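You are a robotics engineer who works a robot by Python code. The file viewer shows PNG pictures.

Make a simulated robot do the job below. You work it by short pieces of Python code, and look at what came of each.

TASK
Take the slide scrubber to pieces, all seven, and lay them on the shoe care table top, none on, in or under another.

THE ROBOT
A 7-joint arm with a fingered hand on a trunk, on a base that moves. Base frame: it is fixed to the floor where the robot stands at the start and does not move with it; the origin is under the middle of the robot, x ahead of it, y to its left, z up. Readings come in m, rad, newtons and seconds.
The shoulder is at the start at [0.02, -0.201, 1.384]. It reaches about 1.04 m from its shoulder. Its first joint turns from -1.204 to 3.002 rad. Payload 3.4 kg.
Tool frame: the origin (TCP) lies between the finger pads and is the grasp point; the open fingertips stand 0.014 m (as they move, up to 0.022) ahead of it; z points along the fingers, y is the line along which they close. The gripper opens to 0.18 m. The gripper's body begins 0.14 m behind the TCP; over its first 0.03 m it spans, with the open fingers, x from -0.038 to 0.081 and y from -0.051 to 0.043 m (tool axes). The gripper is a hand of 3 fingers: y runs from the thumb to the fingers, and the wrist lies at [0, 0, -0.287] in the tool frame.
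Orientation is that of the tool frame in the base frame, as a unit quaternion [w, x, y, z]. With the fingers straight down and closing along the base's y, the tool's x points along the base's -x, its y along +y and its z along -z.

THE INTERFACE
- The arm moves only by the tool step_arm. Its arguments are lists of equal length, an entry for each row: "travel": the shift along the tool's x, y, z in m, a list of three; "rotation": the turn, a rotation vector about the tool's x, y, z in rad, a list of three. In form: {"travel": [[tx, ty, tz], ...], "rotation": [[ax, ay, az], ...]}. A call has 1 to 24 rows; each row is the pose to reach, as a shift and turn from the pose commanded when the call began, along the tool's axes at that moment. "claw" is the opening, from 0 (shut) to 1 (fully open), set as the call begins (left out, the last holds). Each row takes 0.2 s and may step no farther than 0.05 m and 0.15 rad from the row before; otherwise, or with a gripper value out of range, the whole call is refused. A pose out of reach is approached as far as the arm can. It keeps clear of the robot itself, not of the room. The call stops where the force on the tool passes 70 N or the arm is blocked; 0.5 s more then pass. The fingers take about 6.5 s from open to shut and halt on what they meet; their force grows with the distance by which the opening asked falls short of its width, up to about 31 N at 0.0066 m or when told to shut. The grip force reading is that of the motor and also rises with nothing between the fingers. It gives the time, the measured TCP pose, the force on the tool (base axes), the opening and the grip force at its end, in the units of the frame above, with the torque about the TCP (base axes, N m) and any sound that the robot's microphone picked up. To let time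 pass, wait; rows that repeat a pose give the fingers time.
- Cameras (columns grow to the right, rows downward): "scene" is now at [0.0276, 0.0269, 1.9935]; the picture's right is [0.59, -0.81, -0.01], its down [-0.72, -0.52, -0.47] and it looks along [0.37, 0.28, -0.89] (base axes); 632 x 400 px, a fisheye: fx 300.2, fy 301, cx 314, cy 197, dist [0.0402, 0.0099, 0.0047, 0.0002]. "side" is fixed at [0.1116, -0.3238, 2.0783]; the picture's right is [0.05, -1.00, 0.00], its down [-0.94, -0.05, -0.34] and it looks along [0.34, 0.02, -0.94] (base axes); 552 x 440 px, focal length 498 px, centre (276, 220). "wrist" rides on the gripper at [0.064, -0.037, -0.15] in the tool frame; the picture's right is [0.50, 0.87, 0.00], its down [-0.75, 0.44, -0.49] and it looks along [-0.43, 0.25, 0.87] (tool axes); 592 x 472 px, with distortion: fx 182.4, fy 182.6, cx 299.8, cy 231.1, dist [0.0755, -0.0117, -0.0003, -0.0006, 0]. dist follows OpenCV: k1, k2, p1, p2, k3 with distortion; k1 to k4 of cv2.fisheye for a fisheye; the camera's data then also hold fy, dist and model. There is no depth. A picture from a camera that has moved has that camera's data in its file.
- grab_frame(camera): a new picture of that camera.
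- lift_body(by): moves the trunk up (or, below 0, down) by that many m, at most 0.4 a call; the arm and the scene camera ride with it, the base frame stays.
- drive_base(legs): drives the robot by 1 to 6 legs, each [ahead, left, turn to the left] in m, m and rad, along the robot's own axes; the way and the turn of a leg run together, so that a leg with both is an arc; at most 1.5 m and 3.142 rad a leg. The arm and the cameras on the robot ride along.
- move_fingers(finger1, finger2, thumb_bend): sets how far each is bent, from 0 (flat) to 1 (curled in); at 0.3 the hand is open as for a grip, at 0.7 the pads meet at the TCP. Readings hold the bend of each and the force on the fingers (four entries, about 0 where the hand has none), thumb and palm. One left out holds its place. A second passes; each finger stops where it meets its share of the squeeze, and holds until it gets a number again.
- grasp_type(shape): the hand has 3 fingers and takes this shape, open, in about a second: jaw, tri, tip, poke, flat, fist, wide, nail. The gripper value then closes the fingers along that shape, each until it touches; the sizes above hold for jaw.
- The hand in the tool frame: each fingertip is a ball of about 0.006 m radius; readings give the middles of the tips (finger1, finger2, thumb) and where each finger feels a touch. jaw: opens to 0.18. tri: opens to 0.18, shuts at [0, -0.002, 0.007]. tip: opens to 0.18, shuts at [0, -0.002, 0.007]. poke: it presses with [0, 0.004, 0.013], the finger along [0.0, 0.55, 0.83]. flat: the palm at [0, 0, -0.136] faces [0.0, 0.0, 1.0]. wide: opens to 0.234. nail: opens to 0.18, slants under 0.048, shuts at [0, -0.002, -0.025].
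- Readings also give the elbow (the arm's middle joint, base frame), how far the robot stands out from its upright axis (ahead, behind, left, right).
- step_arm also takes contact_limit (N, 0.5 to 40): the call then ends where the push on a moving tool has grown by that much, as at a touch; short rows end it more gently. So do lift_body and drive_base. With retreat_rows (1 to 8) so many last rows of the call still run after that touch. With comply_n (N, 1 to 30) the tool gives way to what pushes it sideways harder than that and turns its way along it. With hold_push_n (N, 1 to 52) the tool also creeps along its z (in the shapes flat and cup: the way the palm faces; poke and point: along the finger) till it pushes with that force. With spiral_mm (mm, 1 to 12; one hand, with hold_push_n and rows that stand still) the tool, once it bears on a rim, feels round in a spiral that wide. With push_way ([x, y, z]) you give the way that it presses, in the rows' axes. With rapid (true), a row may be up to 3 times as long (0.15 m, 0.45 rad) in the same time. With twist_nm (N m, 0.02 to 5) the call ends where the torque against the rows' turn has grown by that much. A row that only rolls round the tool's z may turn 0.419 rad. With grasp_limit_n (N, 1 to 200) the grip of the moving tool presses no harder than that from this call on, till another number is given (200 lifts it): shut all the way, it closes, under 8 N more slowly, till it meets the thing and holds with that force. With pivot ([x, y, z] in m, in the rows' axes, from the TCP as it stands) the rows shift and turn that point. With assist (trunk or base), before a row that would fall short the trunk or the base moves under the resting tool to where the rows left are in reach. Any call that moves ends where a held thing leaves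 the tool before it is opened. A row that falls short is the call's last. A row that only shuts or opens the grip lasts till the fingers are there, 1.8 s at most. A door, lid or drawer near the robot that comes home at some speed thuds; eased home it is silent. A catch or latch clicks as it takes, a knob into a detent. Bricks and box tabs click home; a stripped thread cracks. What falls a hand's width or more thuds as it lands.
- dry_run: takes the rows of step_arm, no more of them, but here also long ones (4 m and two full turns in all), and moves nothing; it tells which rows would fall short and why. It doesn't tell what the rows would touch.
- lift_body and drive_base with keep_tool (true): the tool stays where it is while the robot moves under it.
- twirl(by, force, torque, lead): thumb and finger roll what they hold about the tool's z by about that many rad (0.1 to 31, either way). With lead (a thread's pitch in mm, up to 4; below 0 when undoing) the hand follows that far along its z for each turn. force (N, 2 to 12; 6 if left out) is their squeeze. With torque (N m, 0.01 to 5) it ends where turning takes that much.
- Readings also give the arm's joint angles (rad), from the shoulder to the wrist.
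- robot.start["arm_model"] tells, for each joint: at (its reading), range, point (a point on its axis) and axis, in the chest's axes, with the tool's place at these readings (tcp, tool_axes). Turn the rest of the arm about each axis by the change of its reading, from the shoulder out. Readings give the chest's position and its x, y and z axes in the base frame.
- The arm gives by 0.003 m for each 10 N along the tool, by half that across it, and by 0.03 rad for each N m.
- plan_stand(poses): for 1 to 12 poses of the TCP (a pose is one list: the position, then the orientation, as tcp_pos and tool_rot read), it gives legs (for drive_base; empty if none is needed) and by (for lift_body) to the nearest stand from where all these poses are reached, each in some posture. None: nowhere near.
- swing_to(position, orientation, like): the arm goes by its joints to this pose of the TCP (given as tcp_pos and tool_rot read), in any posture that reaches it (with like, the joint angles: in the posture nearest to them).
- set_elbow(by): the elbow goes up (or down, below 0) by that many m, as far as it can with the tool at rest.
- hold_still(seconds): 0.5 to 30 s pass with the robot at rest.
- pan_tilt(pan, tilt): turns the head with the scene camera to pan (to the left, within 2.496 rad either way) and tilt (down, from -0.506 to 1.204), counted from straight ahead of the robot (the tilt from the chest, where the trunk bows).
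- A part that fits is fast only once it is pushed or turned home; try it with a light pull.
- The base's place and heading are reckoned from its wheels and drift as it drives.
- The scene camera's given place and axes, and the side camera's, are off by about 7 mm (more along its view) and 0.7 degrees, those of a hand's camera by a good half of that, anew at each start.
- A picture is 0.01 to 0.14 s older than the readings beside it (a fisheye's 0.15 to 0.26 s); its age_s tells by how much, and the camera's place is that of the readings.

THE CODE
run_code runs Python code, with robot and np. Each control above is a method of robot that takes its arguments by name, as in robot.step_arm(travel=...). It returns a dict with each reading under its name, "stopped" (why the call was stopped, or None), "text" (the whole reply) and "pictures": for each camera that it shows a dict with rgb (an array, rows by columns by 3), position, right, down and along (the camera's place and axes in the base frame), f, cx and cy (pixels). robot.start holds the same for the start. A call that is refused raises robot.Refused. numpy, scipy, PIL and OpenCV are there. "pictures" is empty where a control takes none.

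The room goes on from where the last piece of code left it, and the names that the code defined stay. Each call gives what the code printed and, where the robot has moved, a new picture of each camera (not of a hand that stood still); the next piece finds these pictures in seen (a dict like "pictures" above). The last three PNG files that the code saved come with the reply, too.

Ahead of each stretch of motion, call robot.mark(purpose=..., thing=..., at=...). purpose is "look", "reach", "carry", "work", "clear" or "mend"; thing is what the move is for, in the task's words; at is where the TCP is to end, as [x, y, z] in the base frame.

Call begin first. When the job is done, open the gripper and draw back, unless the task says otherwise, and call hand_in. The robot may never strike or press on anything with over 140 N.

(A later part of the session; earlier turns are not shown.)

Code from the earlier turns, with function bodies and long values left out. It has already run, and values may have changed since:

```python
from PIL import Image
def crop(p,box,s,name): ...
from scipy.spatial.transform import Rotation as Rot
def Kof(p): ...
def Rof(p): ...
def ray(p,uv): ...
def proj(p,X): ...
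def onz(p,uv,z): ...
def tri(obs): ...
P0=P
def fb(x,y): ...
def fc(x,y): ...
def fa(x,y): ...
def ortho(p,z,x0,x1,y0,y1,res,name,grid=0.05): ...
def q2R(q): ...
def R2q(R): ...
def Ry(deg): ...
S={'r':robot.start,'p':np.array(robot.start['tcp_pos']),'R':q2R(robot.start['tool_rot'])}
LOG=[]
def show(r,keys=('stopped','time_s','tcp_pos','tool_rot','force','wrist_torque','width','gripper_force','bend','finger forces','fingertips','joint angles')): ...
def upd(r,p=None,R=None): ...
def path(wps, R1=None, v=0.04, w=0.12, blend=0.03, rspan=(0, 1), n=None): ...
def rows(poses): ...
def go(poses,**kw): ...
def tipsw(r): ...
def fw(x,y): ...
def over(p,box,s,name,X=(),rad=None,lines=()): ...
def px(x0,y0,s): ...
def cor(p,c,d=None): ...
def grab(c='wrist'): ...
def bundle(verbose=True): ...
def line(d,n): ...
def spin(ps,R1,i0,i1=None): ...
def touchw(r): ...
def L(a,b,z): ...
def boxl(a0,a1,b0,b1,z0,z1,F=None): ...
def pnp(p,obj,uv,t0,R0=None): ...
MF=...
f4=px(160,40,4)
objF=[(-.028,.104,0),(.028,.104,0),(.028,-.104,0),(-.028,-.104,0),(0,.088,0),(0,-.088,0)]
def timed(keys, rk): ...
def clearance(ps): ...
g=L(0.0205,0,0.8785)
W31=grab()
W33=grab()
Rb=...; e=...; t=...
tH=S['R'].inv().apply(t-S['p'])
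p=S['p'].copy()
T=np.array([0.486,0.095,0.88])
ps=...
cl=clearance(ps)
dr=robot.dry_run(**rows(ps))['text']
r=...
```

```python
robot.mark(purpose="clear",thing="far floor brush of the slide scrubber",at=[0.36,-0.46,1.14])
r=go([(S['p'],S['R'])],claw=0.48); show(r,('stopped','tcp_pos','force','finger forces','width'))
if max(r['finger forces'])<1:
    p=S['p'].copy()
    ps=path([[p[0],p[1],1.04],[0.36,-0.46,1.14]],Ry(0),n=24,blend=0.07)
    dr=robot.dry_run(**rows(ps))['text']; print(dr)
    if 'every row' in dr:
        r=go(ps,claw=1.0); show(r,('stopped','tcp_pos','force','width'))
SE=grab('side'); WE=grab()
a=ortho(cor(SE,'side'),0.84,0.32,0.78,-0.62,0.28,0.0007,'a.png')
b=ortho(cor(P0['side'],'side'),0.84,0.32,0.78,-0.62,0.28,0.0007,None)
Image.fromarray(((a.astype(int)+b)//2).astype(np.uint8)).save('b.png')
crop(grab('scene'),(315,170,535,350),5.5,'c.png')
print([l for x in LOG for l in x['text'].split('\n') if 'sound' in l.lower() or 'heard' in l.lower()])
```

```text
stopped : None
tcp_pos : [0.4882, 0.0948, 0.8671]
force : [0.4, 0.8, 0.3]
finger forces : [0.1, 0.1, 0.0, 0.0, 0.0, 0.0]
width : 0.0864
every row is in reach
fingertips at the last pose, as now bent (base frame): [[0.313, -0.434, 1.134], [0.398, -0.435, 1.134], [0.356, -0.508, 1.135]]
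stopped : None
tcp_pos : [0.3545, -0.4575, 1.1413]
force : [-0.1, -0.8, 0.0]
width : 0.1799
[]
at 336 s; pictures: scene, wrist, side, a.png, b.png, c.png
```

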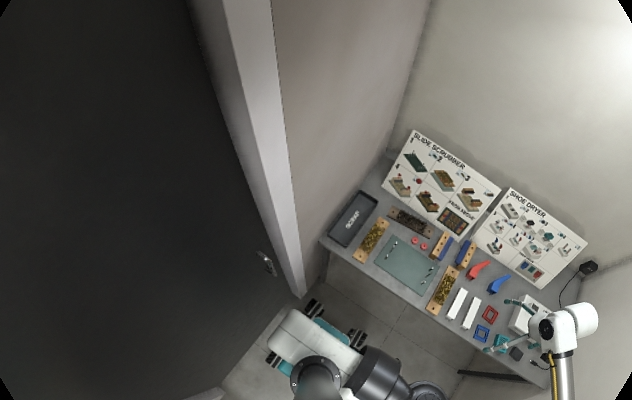

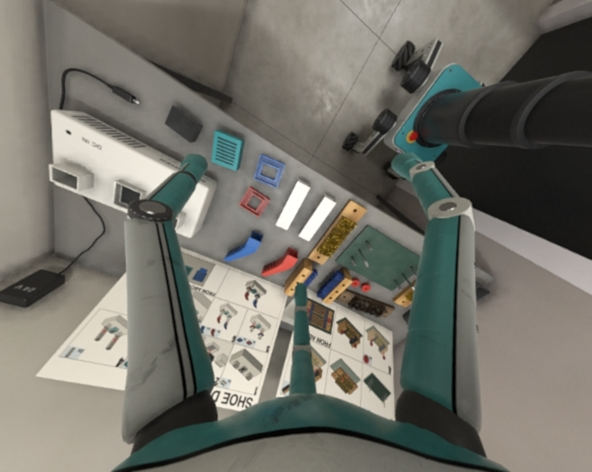

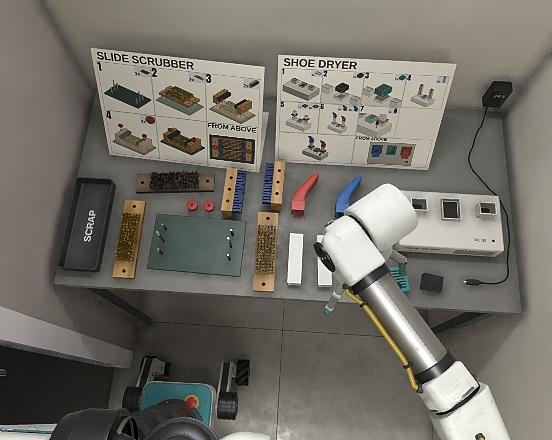

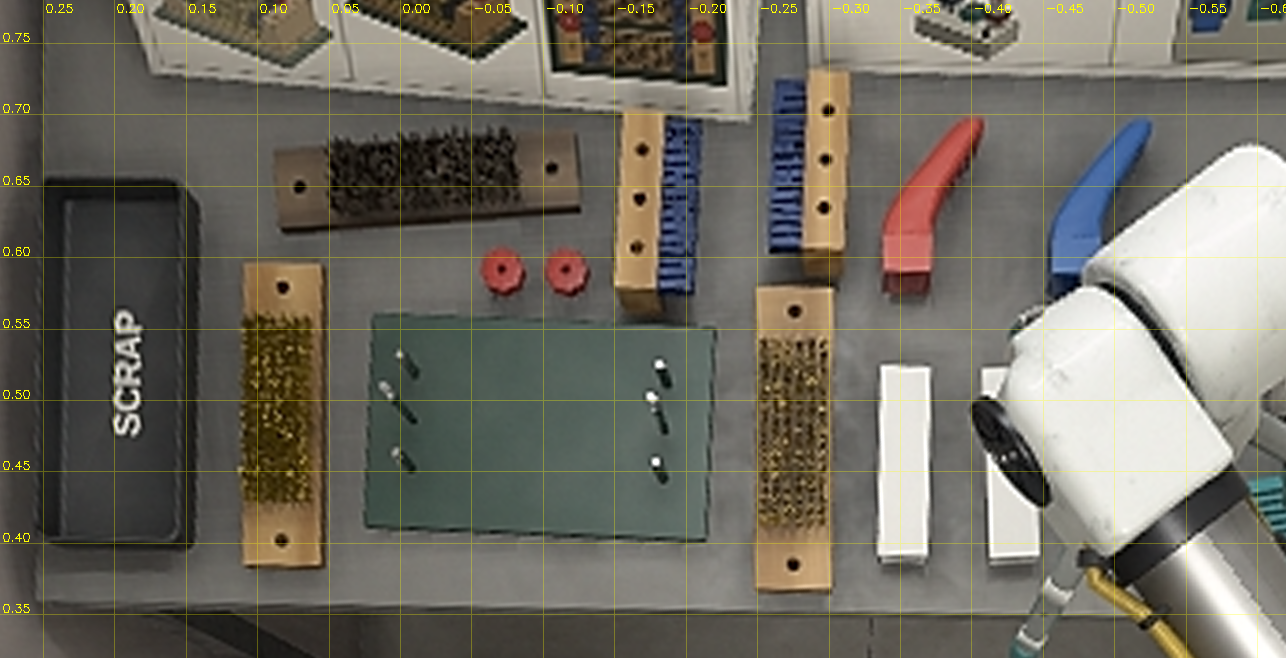

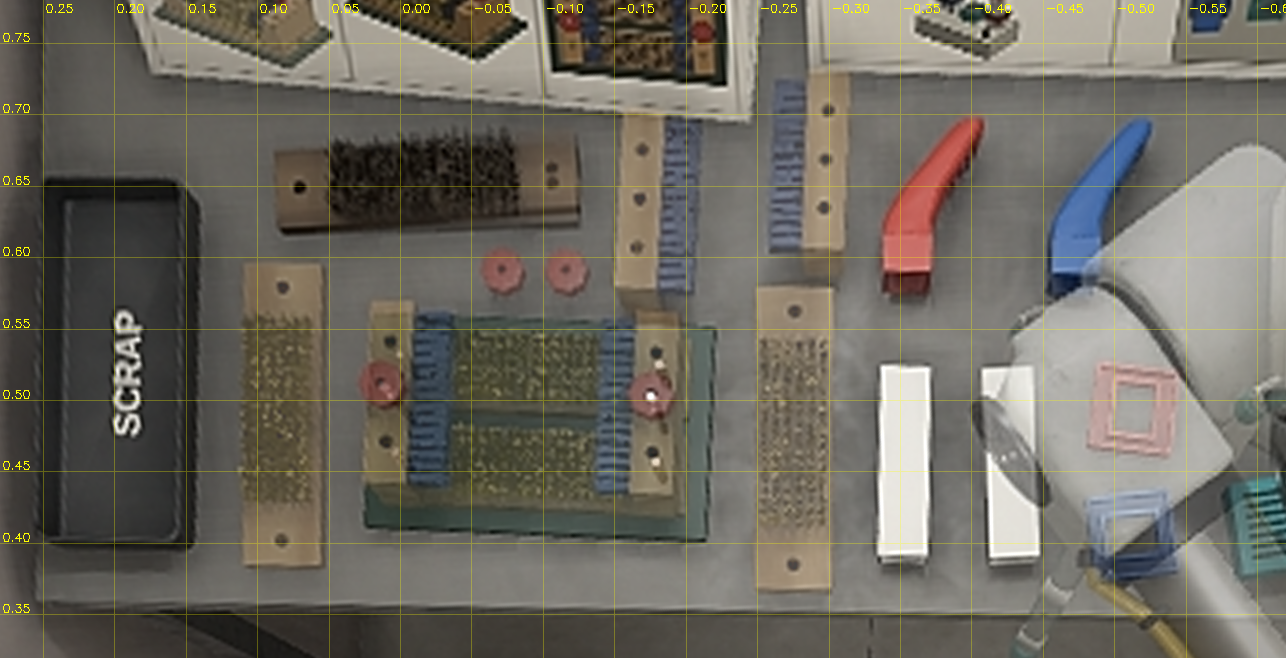

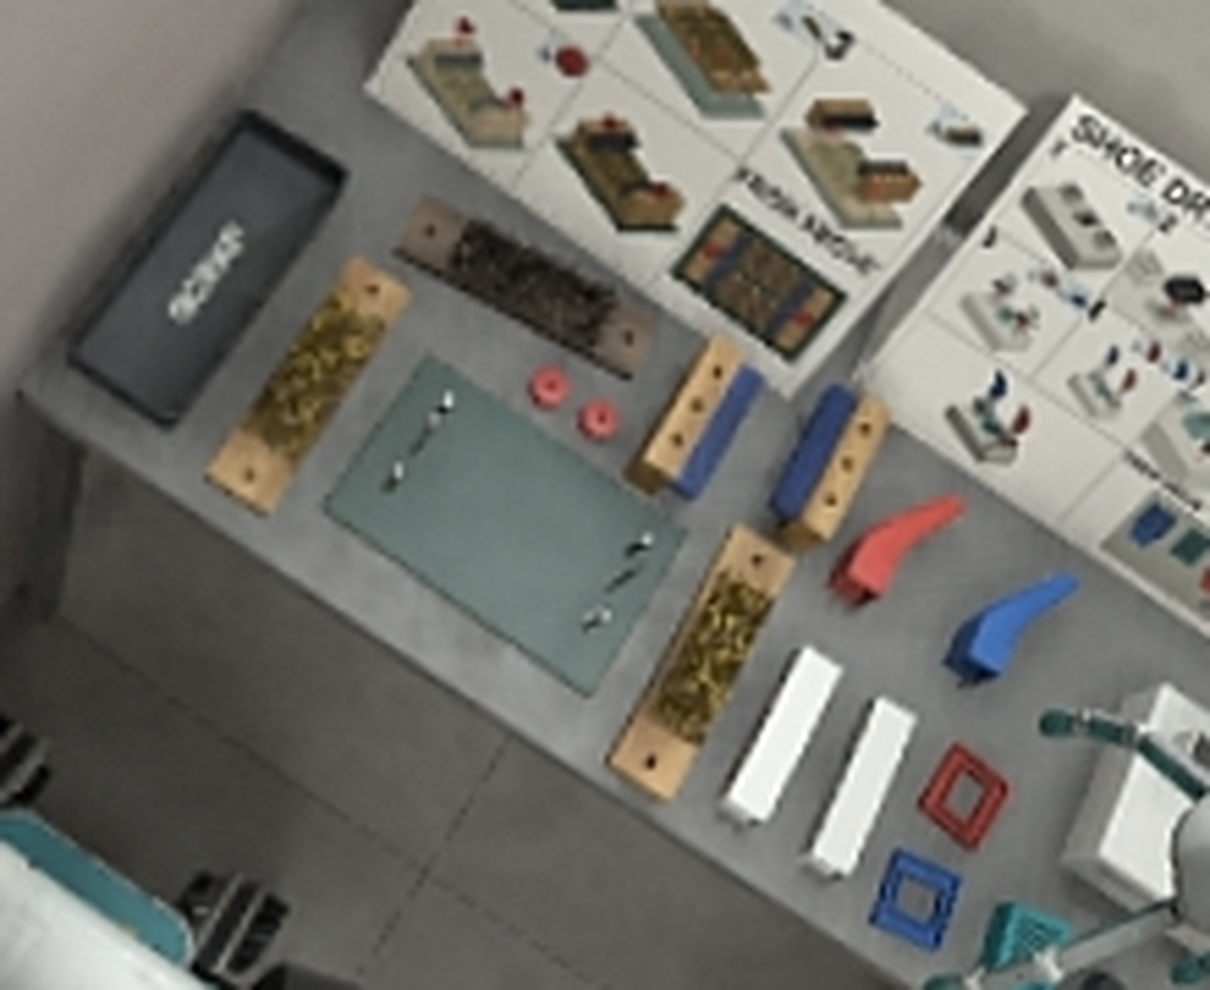

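Request:
hand_in()

```text
Handed in.
```

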